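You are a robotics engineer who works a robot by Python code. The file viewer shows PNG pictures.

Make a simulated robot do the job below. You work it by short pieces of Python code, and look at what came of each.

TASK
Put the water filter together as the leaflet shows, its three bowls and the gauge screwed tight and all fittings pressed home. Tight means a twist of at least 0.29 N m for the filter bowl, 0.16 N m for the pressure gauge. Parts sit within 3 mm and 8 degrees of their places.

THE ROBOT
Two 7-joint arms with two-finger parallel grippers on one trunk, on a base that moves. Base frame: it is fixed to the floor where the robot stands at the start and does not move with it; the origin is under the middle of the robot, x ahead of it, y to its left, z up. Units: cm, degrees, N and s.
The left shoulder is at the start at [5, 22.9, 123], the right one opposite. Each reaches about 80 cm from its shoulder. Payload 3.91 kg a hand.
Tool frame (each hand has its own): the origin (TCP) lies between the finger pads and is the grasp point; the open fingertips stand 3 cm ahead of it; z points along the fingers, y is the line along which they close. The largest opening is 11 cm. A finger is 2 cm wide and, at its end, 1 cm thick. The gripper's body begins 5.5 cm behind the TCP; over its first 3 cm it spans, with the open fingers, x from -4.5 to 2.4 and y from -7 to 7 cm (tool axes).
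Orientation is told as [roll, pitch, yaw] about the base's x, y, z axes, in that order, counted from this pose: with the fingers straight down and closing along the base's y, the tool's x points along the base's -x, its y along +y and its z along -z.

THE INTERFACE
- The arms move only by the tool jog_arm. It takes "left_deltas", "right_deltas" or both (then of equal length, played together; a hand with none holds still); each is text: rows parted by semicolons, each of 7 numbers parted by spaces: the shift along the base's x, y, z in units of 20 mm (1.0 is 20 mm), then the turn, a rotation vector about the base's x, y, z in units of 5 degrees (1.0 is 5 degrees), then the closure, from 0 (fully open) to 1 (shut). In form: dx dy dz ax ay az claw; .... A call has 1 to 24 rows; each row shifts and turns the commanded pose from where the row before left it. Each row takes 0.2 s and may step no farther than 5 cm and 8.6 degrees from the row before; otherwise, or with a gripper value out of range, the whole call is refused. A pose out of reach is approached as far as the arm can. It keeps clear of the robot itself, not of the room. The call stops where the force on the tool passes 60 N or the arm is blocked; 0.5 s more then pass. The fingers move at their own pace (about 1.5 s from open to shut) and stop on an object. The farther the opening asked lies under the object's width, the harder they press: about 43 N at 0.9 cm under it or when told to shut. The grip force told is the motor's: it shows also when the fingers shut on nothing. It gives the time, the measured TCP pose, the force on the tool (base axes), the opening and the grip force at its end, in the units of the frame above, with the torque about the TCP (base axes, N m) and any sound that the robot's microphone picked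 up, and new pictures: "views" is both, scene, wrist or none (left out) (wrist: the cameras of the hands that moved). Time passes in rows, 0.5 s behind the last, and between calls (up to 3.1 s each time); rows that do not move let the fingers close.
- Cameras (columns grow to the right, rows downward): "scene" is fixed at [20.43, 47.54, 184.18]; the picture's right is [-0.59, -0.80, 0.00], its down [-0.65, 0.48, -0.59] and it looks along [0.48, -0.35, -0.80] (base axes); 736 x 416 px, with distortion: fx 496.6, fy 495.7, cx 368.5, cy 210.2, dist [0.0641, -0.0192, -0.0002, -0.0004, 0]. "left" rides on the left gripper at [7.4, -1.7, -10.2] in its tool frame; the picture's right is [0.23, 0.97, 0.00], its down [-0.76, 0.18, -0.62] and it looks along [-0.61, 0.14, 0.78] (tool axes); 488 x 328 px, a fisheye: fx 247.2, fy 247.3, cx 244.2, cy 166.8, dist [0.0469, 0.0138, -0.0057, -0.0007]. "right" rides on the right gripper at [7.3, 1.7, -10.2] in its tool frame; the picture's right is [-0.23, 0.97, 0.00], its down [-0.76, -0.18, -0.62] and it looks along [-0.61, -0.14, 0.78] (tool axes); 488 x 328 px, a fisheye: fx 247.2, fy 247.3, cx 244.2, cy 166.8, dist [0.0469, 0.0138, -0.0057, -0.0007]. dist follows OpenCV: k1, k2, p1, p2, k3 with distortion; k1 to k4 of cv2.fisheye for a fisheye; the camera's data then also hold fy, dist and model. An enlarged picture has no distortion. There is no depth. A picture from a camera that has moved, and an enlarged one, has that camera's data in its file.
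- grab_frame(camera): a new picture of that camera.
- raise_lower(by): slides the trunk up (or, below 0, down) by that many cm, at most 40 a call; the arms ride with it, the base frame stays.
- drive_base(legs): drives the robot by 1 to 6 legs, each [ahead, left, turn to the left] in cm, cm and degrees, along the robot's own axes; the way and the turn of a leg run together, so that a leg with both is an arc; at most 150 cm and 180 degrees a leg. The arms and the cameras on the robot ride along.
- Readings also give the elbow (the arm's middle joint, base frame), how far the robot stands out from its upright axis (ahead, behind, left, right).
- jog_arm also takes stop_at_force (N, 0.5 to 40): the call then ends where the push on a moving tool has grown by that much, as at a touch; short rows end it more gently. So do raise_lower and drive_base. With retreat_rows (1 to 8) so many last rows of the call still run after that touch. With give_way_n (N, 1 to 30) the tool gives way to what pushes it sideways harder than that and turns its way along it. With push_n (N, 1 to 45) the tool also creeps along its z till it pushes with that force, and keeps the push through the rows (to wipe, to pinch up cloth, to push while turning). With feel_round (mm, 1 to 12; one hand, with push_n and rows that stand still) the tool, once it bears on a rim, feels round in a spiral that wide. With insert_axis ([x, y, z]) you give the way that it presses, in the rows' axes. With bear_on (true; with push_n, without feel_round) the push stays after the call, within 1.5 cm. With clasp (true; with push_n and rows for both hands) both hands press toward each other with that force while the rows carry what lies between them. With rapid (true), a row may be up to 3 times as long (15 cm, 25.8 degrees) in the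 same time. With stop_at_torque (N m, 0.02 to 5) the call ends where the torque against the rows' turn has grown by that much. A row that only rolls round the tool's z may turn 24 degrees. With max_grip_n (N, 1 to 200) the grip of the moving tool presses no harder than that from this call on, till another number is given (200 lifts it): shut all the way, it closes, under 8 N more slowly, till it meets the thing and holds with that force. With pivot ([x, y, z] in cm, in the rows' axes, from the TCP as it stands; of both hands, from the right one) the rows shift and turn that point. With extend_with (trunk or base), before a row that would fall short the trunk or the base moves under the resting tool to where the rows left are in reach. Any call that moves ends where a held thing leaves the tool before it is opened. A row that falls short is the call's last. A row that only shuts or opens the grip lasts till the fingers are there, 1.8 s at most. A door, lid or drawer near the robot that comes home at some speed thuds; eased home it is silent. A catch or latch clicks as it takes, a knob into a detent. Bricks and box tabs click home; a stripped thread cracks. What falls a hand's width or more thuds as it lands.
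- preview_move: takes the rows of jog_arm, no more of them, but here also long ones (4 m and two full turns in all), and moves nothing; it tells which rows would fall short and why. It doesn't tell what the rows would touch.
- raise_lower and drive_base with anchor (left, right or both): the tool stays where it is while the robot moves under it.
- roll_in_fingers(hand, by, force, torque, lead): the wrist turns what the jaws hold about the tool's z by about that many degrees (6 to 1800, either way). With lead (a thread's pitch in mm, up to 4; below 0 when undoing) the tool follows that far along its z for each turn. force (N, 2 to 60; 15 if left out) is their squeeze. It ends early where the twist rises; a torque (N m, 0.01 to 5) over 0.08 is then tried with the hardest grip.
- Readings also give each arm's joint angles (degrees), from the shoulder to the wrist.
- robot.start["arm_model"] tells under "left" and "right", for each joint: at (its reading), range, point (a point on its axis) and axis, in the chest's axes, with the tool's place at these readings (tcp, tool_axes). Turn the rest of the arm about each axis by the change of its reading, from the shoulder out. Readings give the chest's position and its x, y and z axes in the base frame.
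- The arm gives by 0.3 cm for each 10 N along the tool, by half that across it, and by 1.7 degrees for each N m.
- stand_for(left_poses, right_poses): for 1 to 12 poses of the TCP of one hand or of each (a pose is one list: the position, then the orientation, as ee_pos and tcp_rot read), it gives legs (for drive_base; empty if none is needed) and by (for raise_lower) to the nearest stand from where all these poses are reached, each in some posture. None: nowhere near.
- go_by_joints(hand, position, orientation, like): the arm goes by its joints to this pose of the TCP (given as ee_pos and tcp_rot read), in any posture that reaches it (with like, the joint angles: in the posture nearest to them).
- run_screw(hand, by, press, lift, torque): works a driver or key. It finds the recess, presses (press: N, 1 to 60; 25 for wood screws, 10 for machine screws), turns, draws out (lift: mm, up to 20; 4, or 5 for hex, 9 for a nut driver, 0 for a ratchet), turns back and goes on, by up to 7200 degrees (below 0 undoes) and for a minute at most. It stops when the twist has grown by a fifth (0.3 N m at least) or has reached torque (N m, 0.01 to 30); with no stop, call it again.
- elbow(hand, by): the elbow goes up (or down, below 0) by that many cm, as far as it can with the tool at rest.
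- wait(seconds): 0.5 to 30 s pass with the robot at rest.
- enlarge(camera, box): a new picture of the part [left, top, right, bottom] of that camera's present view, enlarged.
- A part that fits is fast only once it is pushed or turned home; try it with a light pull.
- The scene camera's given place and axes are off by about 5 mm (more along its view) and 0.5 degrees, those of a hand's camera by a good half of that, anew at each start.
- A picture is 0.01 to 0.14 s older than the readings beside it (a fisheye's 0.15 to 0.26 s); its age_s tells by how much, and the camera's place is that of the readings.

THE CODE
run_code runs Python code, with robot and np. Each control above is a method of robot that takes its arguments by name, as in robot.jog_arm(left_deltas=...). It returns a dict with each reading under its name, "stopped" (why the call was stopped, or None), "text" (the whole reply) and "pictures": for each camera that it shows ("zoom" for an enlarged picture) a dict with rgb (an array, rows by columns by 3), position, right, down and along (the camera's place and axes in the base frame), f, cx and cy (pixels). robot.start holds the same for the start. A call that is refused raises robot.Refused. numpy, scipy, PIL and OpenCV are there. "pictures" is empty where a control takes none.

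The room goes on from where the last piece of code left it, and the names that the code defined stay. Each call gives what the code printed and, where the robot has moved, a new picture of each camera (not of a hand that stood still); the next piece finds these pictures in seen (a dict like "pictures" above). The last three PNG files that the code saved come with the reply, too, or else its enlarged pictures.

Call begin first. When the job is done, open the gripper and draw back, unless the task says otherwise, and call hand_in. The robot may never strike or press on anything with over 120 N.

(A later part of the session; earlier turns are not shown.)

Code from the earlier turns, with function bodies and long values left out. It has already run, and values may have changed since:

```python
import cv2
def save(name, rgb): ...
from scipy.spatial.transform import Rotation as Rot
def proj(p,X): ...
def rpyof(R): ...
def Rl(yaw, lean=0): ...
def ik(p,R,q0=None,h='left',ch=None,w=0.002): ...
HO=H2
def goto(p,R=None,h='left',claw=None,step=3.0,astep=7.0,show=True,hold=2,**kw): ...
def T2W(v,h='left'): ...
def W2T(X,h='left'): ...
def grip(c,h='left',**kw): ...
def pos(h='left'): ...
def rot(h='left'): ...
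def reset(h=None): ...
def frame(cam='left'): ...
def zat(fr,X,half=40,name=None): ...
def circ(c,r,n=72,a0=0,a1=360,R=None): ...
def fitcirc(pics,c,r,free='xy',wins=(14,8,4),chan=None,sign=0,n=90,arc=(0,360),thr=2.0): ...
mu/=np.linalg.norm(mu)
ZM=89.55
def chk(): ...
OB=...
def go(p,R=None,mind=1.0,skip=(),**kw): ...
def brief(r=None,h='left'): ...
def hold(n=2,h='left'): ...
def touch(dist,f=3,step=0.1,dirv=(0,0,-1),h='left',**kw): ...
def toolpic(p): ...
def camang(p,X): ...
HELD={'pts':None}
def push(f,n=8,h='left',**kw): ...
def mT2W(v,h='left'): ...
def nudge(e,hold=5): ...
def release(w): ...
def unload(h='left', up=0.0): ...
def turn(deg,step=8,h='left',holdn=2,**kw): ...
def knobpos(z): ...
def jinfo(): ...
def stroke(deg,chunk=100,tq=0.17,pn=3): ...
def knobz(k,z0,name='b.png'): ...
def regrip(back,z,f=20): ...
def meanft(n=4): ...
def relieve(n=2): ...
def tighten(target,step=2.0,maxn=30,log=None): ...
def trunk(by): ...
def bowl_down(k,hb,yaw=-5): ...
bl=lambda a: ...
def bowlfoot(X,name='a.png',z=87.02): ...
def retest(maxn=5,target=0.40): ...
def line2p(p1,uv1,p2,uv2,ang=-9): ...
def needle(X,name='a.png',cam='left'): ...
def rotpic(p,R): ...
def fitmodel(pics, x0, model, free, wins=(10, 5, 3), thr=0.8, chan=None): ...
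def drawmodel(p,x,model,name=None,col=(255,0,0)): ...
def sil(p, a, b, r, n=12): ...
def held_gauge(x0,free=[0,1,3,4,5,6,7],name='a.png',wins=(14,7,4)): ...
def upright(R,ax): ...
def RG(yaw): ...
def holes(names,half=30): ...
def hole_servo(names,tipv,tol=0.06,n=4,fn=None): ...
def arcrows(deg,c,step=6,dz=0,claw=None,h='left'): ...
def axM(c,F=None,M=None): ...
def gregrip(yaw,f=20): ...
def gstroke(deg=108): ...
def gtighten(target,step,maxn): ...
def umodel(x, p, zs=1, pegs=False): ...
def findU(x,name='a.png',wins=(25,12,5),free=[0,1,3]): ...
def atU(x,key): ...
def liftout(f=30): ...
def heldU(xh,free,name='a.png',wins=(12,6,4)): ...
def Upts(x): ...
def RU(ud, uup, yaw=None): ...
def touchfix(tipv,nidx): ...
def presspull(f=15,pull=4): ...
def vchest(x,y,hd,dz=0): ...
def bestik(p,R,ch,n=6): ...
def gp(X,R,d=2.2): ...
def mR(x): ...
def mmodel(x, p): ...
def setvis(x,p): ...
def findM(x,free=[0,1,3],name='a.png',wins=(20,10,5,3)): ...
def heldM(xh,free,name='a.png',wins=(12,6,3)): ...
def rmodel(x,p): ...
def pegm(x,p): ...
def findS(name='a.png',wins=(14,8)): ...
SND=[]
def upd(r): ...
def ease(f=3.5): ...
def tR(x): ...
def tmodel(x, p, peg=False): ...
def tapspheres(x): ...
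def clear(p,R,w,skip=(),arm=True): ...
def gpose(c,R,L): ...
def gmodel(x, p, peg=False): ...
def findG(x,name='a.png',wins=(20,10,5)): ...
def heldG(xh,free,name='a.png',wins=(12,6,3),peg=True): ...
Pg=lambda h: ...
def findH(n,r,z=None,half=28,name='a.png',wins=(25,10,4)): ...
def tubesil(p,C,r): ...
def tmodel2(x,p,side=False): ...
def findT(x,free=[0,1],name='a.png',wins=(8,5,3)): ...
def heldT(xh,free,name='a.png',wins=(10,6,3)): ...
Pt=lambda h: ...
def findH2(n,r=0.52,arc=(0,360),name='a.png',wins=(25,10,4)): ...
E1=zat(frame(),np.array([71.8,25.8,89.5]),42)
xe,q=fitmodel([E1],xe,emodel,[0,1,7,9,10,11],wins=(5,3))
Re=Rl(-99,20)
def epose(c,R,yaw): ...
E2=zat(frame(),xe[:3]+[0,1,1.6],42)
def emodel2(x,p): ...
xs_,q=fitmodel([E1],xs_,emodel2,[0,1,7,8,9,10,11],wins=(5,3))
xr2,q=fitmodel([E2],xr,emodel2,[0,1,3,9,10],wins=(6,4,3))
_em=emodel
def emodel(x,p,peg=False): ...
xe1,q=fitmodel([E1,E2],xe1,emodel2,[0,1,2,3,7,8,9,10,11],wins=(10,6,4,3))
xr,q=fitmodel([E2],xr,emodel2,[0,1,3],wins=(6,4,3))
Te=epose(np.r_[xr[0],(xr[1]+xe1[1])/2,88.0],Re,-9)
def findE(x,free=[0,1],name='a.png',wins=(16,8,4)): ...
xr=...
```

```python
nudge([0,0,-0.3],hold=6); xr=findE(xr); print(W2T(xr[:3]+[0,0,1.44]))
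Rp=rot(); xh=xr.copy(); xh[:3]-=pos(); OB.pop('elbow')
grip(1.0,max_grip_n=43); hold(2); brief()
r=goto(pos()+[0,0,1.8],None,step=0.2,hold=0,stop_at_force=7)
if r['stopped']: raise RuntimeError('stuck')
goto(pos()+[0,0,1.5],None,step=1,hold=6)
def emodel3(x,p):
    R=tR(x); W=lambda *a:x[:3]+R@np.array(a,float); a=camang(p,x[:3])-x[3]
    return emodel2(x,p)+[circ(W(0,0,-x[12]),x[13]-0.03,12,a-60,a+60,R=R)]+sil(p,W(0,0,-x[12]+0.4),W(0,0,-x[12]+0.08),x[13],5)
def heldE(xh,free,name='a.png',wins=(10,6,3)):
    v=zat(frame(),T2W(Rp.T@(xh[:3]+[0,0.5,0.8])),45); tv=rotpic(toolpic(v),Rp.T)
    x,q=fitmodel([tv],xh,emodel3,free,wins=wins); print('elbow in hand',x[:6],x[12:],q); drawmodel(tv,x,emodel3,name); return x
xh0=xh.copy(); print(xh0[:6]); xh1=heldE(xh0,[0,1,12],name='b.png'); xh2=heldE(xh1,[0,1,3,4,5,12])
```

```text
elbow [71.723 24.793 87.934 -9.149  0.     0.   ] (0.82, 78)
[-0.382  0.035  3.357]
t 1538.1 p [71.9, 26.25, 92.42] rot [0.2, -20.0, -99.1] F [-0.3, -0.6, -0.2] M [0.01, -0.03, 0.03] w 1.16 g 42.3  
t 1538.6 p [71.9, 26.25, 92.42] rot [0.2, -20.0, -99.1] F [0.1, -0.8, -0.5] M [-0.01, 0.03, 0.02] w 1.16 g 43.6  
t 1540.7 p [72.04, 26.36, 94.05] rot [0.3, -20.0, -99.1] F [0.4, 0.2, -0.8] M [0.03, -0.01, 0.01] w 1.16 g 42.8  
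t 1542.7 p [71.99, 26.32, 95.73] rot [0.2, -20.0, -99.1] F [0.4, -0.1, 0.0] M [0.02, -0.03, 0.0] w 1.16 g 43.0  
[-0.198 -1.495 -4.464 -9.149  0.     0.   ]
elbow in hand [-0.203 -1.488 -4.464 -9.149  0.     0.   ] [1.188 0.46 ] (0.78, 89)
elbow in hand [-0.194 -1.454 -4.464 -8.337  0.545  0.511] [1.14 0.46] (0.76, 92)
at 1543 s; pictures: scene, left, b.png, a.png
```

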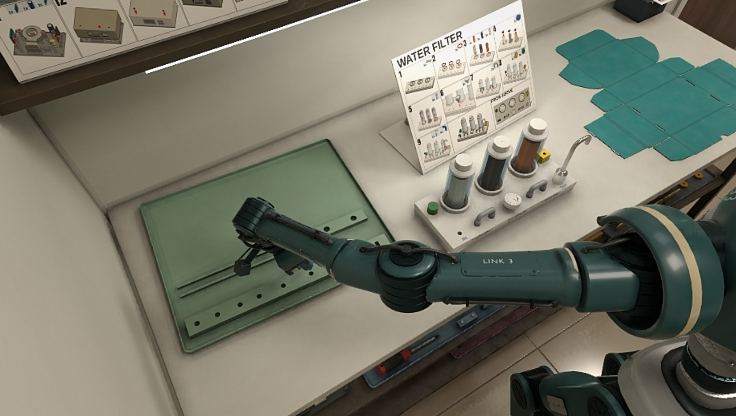

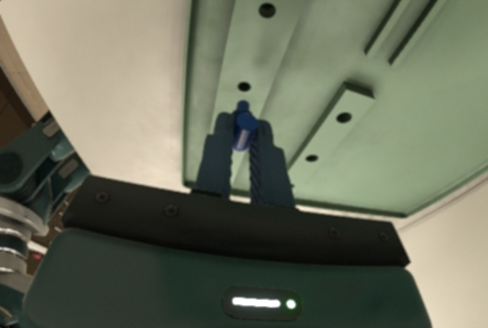

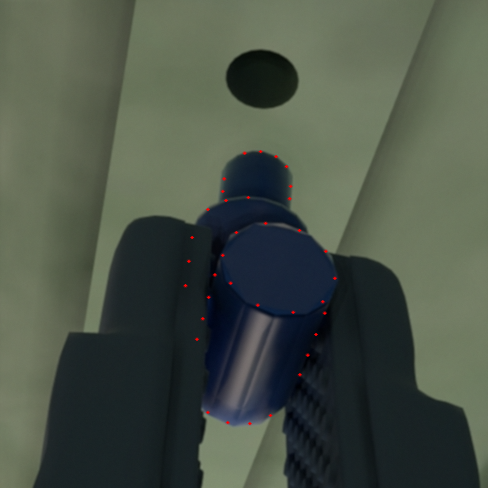

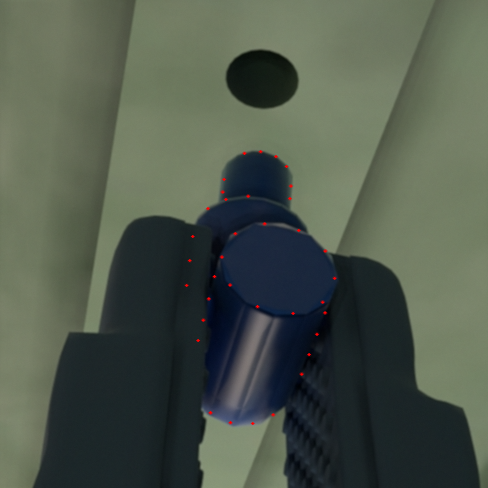

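```python
xh=xh1.copy(); eup=Rp.T@np.array([0,0,1.]); efoot=Rp.T@xh[:3]; etip=efoot-1.25*eup
X=np.array([71.72,24.8,87.94]); v=zat(frame(),X,25); x,q=fitcirc([v],X,0.52,'xy',sign=1,wins=(25,10,4),n=40); print('rack hole',x,q,'tip',T2W(etip))
HELD['pts']=np.vstack([circ(efoot+eup*z,0.8,8,R=Rp.T) for z in(0,1.4)]+[etip])
Rput=Rot.from_euler('z',-5-(-9),degrees=True).as_matrix()@Rp; print(rpyof(Rput),etip)
Hi=np.r_[HO['IN'][:2],ZM]; Pe=lambda h:np.r_[Hi[:2],ZM+h]-Rput@etip
go(np.array([68,18,101.]),Rp,mind=2,show=False)
go(np.array([61,2,101.]),Rput,mind=2,show=False)
go(Pe(3.0),Rput,mind=1.5,hold=6); jinfo()
X=findH2('IN',name='b.png'); print(X-T2W(etip))
go(Pe(0.8),Rput,mind=1.2,hold=6,step=0.5,stop_at_force=3)
for i in range(4):
    X=findH2('IN',wins=(20,8,4)); e=X-T2W(etip); print(e)
    if np.linalg.norm(e[:2])<0.06: break
    nudge([e[0]*0.75,e[1]*0.75,0])
```

```text
rack hole [71.679 24.711 87.94   0.52 ] (0.53, 40) tip [71.747 24.811 89.965]
[  0.061 -20.    -95.031] [0.543 0.027 5.883]
t 1547.6 p [59.78, -6.27, 98.33] rot [-0.1, -20.0, -95.2] F [0.2, -0.6, -0.1] M [0.01, -0.02, 0.0] w 1.16 g 42.9  
[61.4, 87.9, -74.1, 118.7, 96.7, -64.2, -42.9] ["left joints allow a turn about the tool's z of: [130.0, -210.0]"]
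IN [59.562 -7.647] [-0.05   0.073] (1.0, 40)
[-0.099  0.107 -3.008]
t 1550.0 p [59.72, -6.13, 96.03] rot [-0.1, -20.0, -94.6] F [0.0, 0.7, -0.8] M [0.03, 0.03, 0.03] w 1.16 g 43.0  
IN [59.676 -7.846] [ 0.064 -0.126] (0.7, 30)
[ 0.068 -0.168 -0.754]
IN [59.658 -7.838] [ 0.047 -0.118] (0.67, 30)
[ 0.056 -0.097 -0.726]
IN [59.592 -7.814] [-0.019 -0.094] (0.62, 32)
[-0.033 -0.024 -0.716]
at 1553 s; pictures: scene, left, b.png, a.png
```

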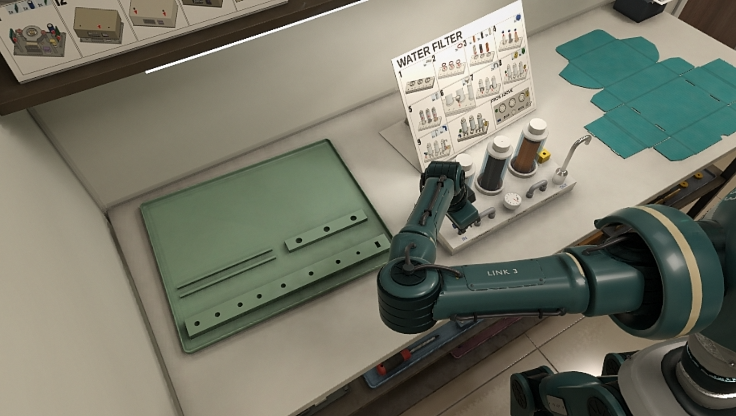

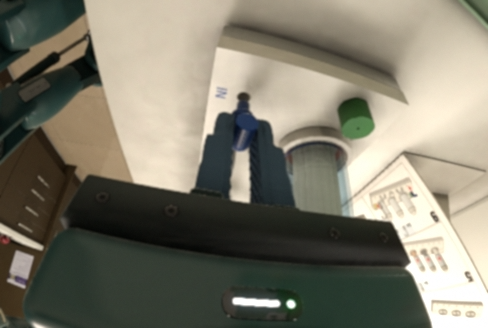

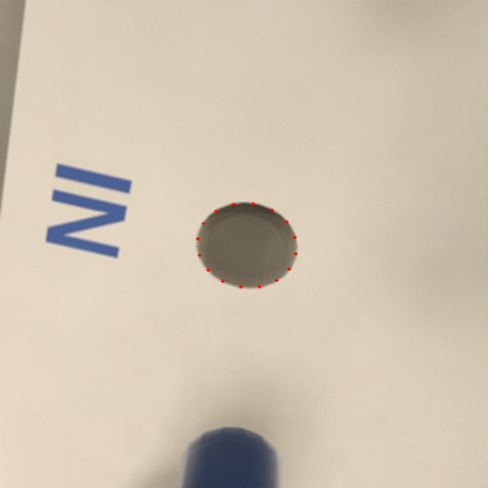

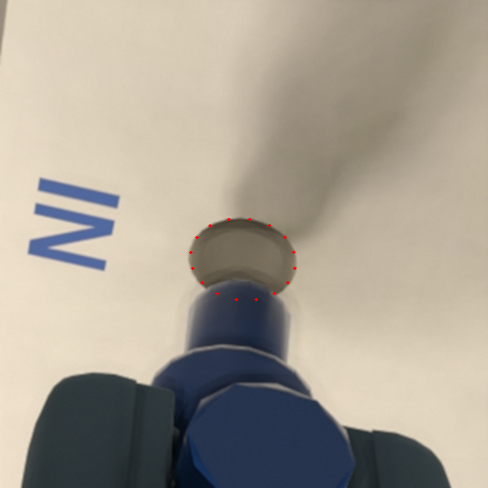

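```python
r=touch(2.3,f=4.5,step=0.1); print(mT2W(efoot)-[0,0,ZM]); v=zat(frame(),Hi+[0,0,0.8],35); save('a.png',v['rgb'])
```

```text
SOUND 1557.8 heard: snap
t 1557.8 p [59.7, -6.27, 93.97] rot [0.0, -20.0, -94.7] F [0.8, -0.3, -0.6] M [0.0, -0.11, 0.01] w 1.16 g 42.8 STOP: stopped in row 23 (left hand): the force on the tool changed by as much as was asked; the commanded pose now lies on the row's line, as far along as t ['heard: snap']
[59.605 -7.769 -0.044]
at 1558 s; pictures: scene, left, a.png
```

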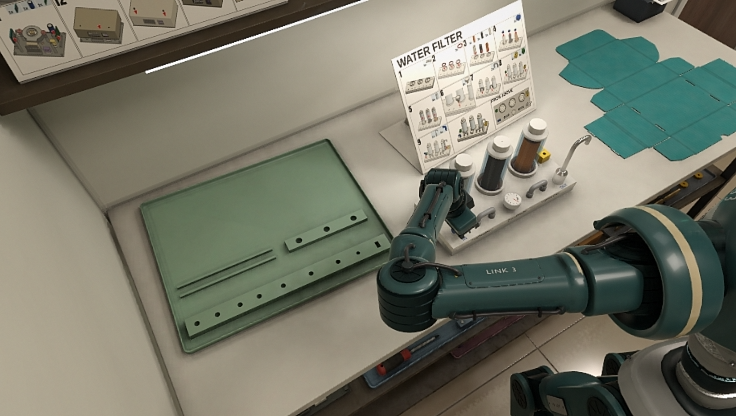

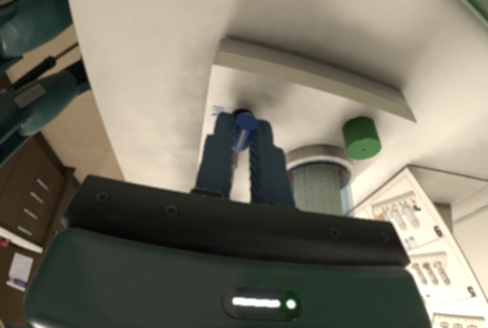

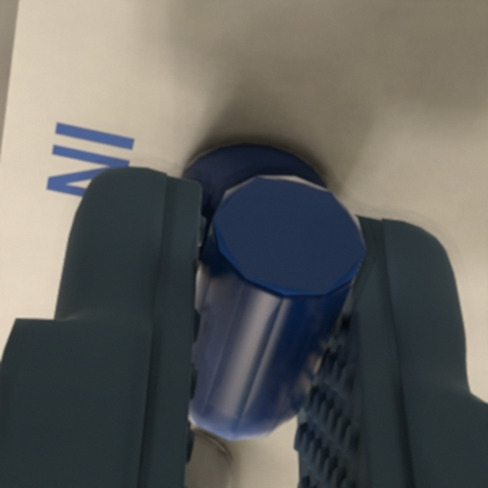

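```python
r=push(9,n=8,insert_axis=[0,0,-1]); ease(); print(mT2W(efoot)-[0,0,ZM]); release(3.4); reset()
goto(pos()+[0,0,4.5],None,step=0.8,hold=6,stop_at_force=4)
OB['elbowM']=(59.7,-6.8,1.9,92.9)
xE=xe1.copy(); xE[:4]=[59.61,-7.74,ZM,-5]; xE=findE(xE,free=[0,1,3],wins=(10,6,3)); print(SND)
```

```text
t 1559.5 p [59.7, -6.27, 93.97] rot [0.0, -20.1, -94.7] F [-1.7, 2.1, 9.4] M [0.04, 0.0, -0.02] w 1.16 g 43.3  
t 1560.4 p [59.7, -6.27, 93.97] rot [0.0, -20.1, -94.7] F [-0.4, 0.7, 3.4] M [-0.04, -0.02, 0.03] w 1.16 g 42.8  
[59.604 -7.776 -0.041]
t 1561.8 p [59.69, -6.26, 93.98] rot [0.0, -20.0, -94.8] F [-0.6, -0.2, -0.3] M [0.0, 0.0, 0.0] w 3.41 g 0.0  
t 1565.3 p [59.72, -6.32, 98.39] rot [0.0, -20.0, -94.8] F [-0.2, 0.8, -0.9] M [0.0, -0.02, -0.04] w 3.41 g 0.1  
elbow [59.594 -7.815 89.55  -4.744  0.     0.   ] (0.84, 76)
[(1459.5, 'heard: snap'), (1508.8, 'heard: snap'), (1557.8, 'heard: snap')]
at 1565 s; pictures: scene, left, a.png
```

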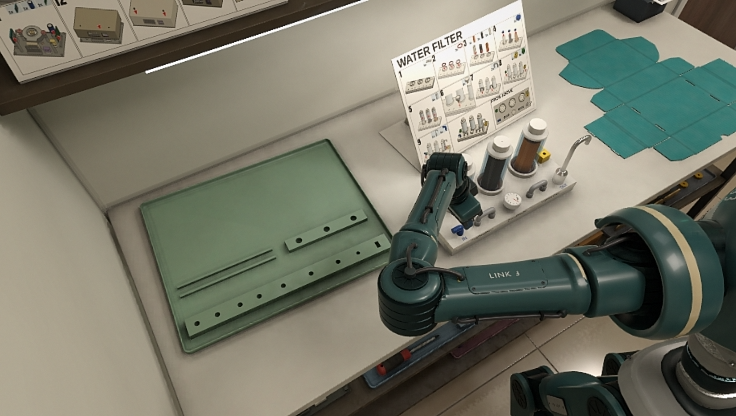

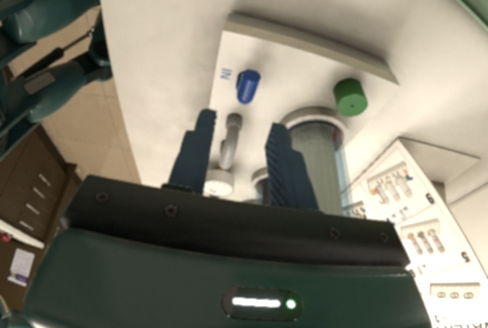

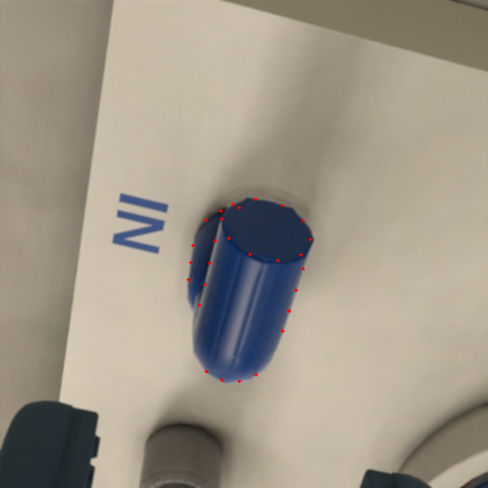

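```python
Ru=Rl(-5,9)
def Pu(c,h): return np.r_[c[:2],ZM+3.56+h]-3*Ru[:,2]
Hb=(HO['h2']+HO['h3'])/2; Ha=(HO['h5']+HO['h6'])/2-0.4*mu
for c in(Hb,Ha): print(clear(Pu(c,0),Ru,0,skip=('Ua','Ub')),ik(Pu(c,0),Ru)[0].round(0))
go(np.array([56,-5,102.]),Rl(-70,15),mind=2,show=False,claw=1.0,max_grip_n=20)
go(np.array([55,-10,102.]),Rl(-20,12),mind=2,show=False)
go(Pu(Hb,4)-[1.5,0,0],Ru,mind=1.5,show=False)
go(Pu(Hb,0.7),Ru,mind=1.0,hold=4,skip=('Ub',),step=1,stop_at_force=4)
r=touch(1.3,f=4,step=0.1); print(mT2W([0,0,3])-[0,0,ZM])
r=push(10,n=8,insert_axis=[0,0,-1]); print(mT2W([0,0,3])-[0,0,ZM]); unload(up=2.5); print(SND)
```

```text
[('motor-c0', 1.7), ('body-c0', 3.8), ('motor-c1', 3.8)] [ 59.  63. -71. 124.  65. -89.  80.]
[('body-tapM', 1.6), ('motor-c2', 1.7), ('motor-c1', 3.5)] [ 64.  33. -74. 108.  61. -98.  90.]
t 1572.7 p [58.61, -14.69, 96.61] rot [0.0, -9.0, -5.0] F [-0.8, -0.9, 0.7] M [0.04, -0.01, -0.02] w 0.02 g 24.7  
t 1575.0 p [58.41, -14.67, 96.08] rot [0.0, -9.0, -5.0] F [-0.7, -0.6, 1.0] M [-0.03, 0.01, 0.0] w 0.02 g 24.5 STOP: stopped in row 9 (left hand): the force on the tool changed by as much as was asked; the commanded pose now lies on the row's line, as far along as th 
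[ 58.878 -14.711   3.567]
t 1576.9 p [58.41, -14.67, 96.06] rot [0.1, -9.3, -5.0] F [-3.3, 1.1, 10.2] M [0.11, 0.02, 0.04] w 0.02 g 24.9  
[ 58.893 -14.707   3.549]
[(1459.5, 'heard: snap'), (1508.8, 'heard: snap'), (1557.8, 'heard: snap')]
at 1579 s; pictures: scene, left
```

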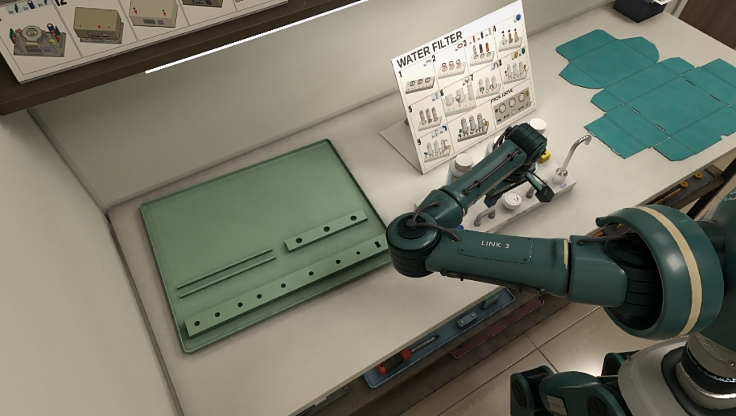

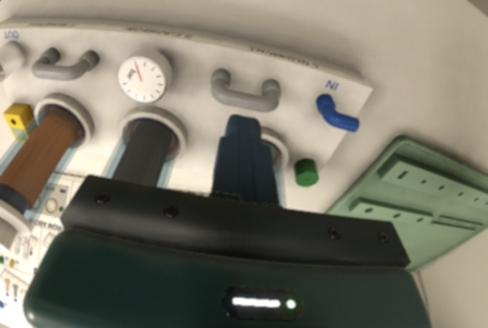

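```python
go(Pu(Hb,3.5)-[1.5,0,0],Ru,mind=1.2,show=False)
go(Pu(Ha,3.5)-[1.5,-1.0,0],Ru,mind=1.2,show=False)
go(Pu(Ha,0.7),Ru,mind=1.0,hold=4,skip=('Ua',),step=0.7,stop_at_force=3)
r=touch(1.3,f=4,step=0.1); print(mT2W([0,0,3])-[0,0,ZM])
r=push(10,n=8,insert_axis=[0,0,-1]); print(mT2W([0,0,3])-[0,0,ZM]); unload(up=1.5); print(SND)
go(pos()+[-4,2.5,2],Ru,mind=1.0,skip=('Ua',),step=1.5,stop_at_force=4)
```

```text
t 1583.4 p [57.08, -29.99, 96.82] rot [-0.1, -9.1, -4.8] F [-0.8, -0.3, 0.8] M [0.01, -0.01, 0.0] w 0.02 g 25.3  
t 1585.9 p [57.0, -30.08, 96.12] rot [-0.1, -9.1, -4.8] F [0.4, -0.2, -0.5] M [0.02, 0.01, 0.01] w 0.02 g 25.0 STOP: stopped in row 10 (left hand): the force on the tool changed by as much as was asked; the commanded pose now lies on the row's line, as far along as t 
[ 57.472 -30.125   3.608]
t 1587.7 p [57.01, -30.09, 96.11] rot [0.2, -9.1, -4.9] F [-2.7, 2.1, 8.1] M [0.16, 0.01, 0.05] w 0.02 g 25.2  
[ 57.484 -30.12    3.598]
  (off the aim by [ 0.03  -0.14  -0.433] )
[(1459.5, 'heard: snap'), (1508.8, 'heard: snap'), (1557.8, 'heard: snap')]
t 1592.8 p [53.1, -27.73, 99.62] rot [0.0, -9.0, -4.9] F [-0.5, 0.1, 0.0] M [0.0, 0.0, 0.01] w 0.02 g 25.0
at 1593 s; pictures: scene, left
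```

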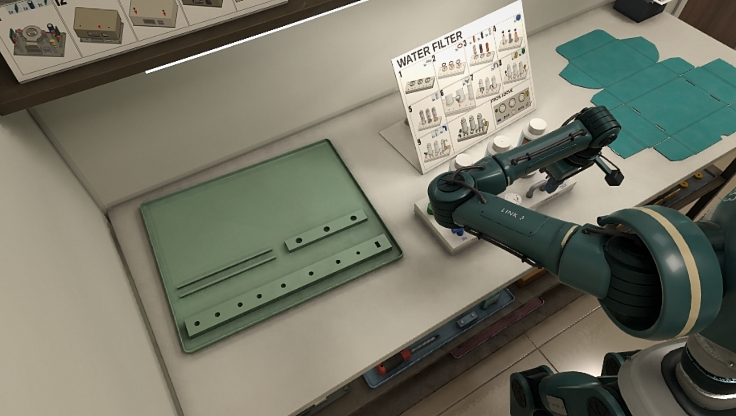

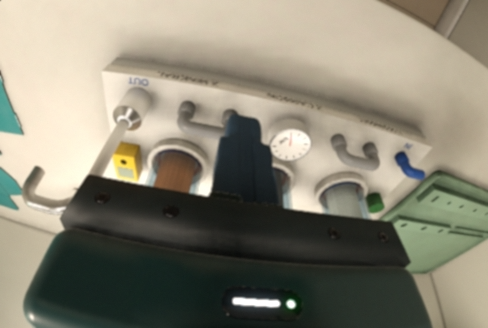

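```python
go(np.array([51.,-23,106]),Rl(-5,5),mind=2,show=False)
go(np.array([52.,-22,109]),Rl(-5,5),mind=2,claw=0,hold=8,max_grip_n=200)
fL=frame(); save('c.png',cv2.resize(fL['rgb'].astype(np.uint8),None,fx=2,fy=2,interpolation=cv2.INTER_CUBIC))
go(np.array([56.,0,112]),Rl(-10,8),mind=3,show=False)
go(np.array([56.,20,113]),Rl(-15,10),mind=3,hold=3)
fs=frame('scene'); v=zat(fs,np.array([62.5,-23,94.5]),72); save('a.png',v['rgb'])
r=robot.enlarge(camera='scene',box=[415,80,545,165]); save('b.png',r['pictures']['zoom']['rgb']); print(SND)
```

```text
t 1596.0 p [51.9, -21.78, 109.04] rot [0.0, -5.1, -5.0] F [0.4, 0.4, -0.4] M [0.02, 0.01, 0.0] w 10.94 g 0.1  
t 1600.2 p [56.01, 19.82, 113.18] rot [0.0, -9.9, -15.0] F [0.7, 0.6, 0.4] M [0.0, -0.01, 0.02] w 10.94 g 0.2  
[(1459.5, 'heard: snap'), (1508.8, 'heard: snap'), (1557.8, 'heard: snap')]
at 1600 s; pictures: scene, left, c.png, a.png, b.png
```

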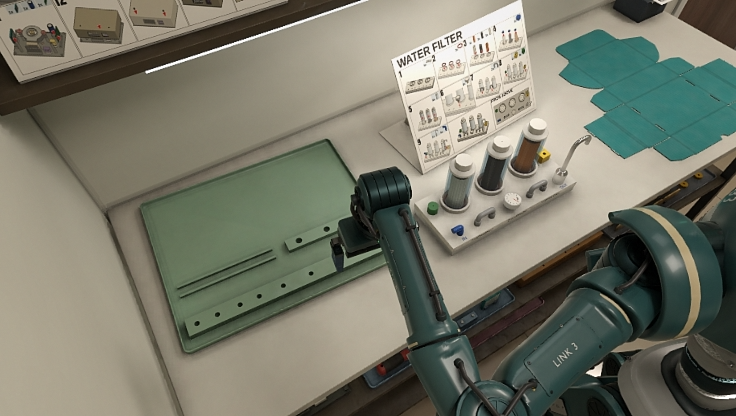

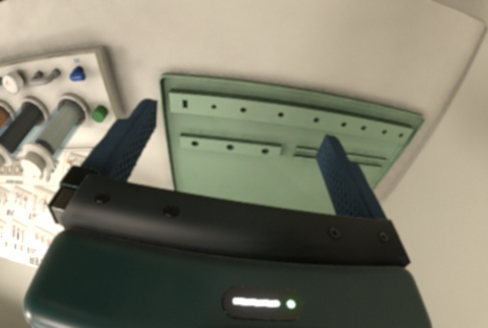

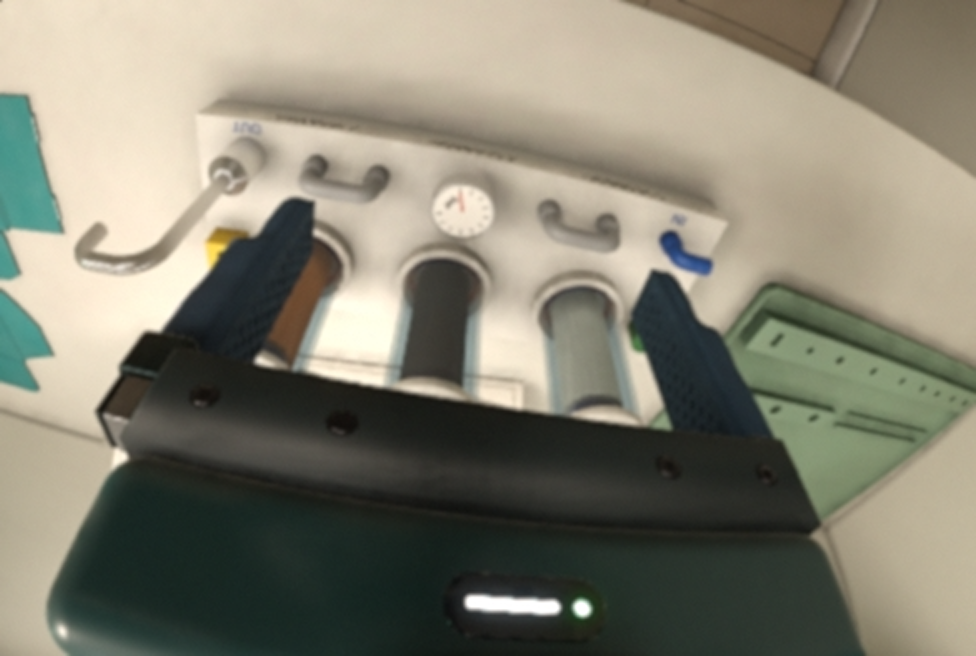

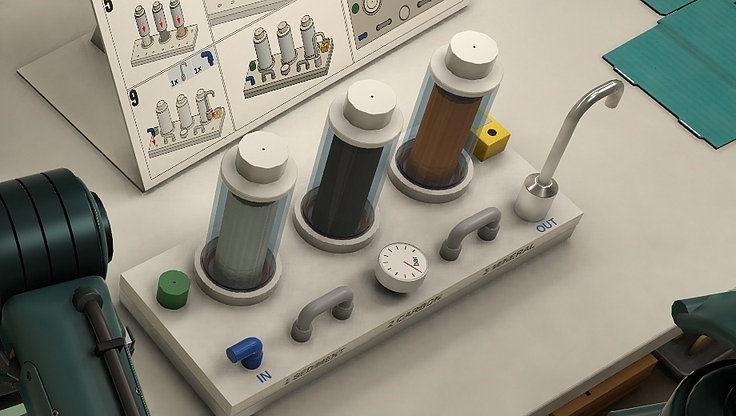

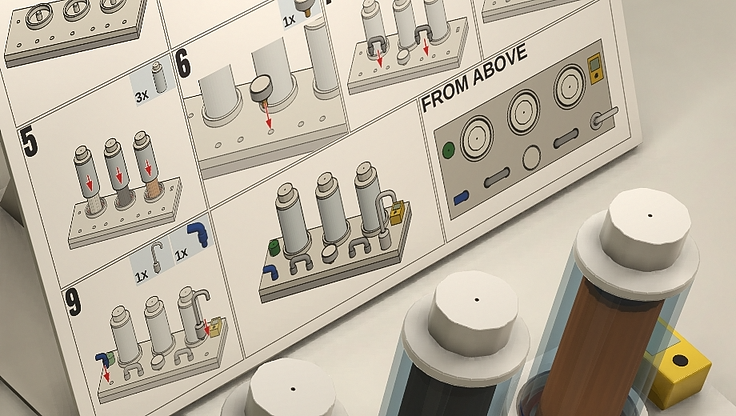

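Request:
hand_in()

```text
Handed in.
```

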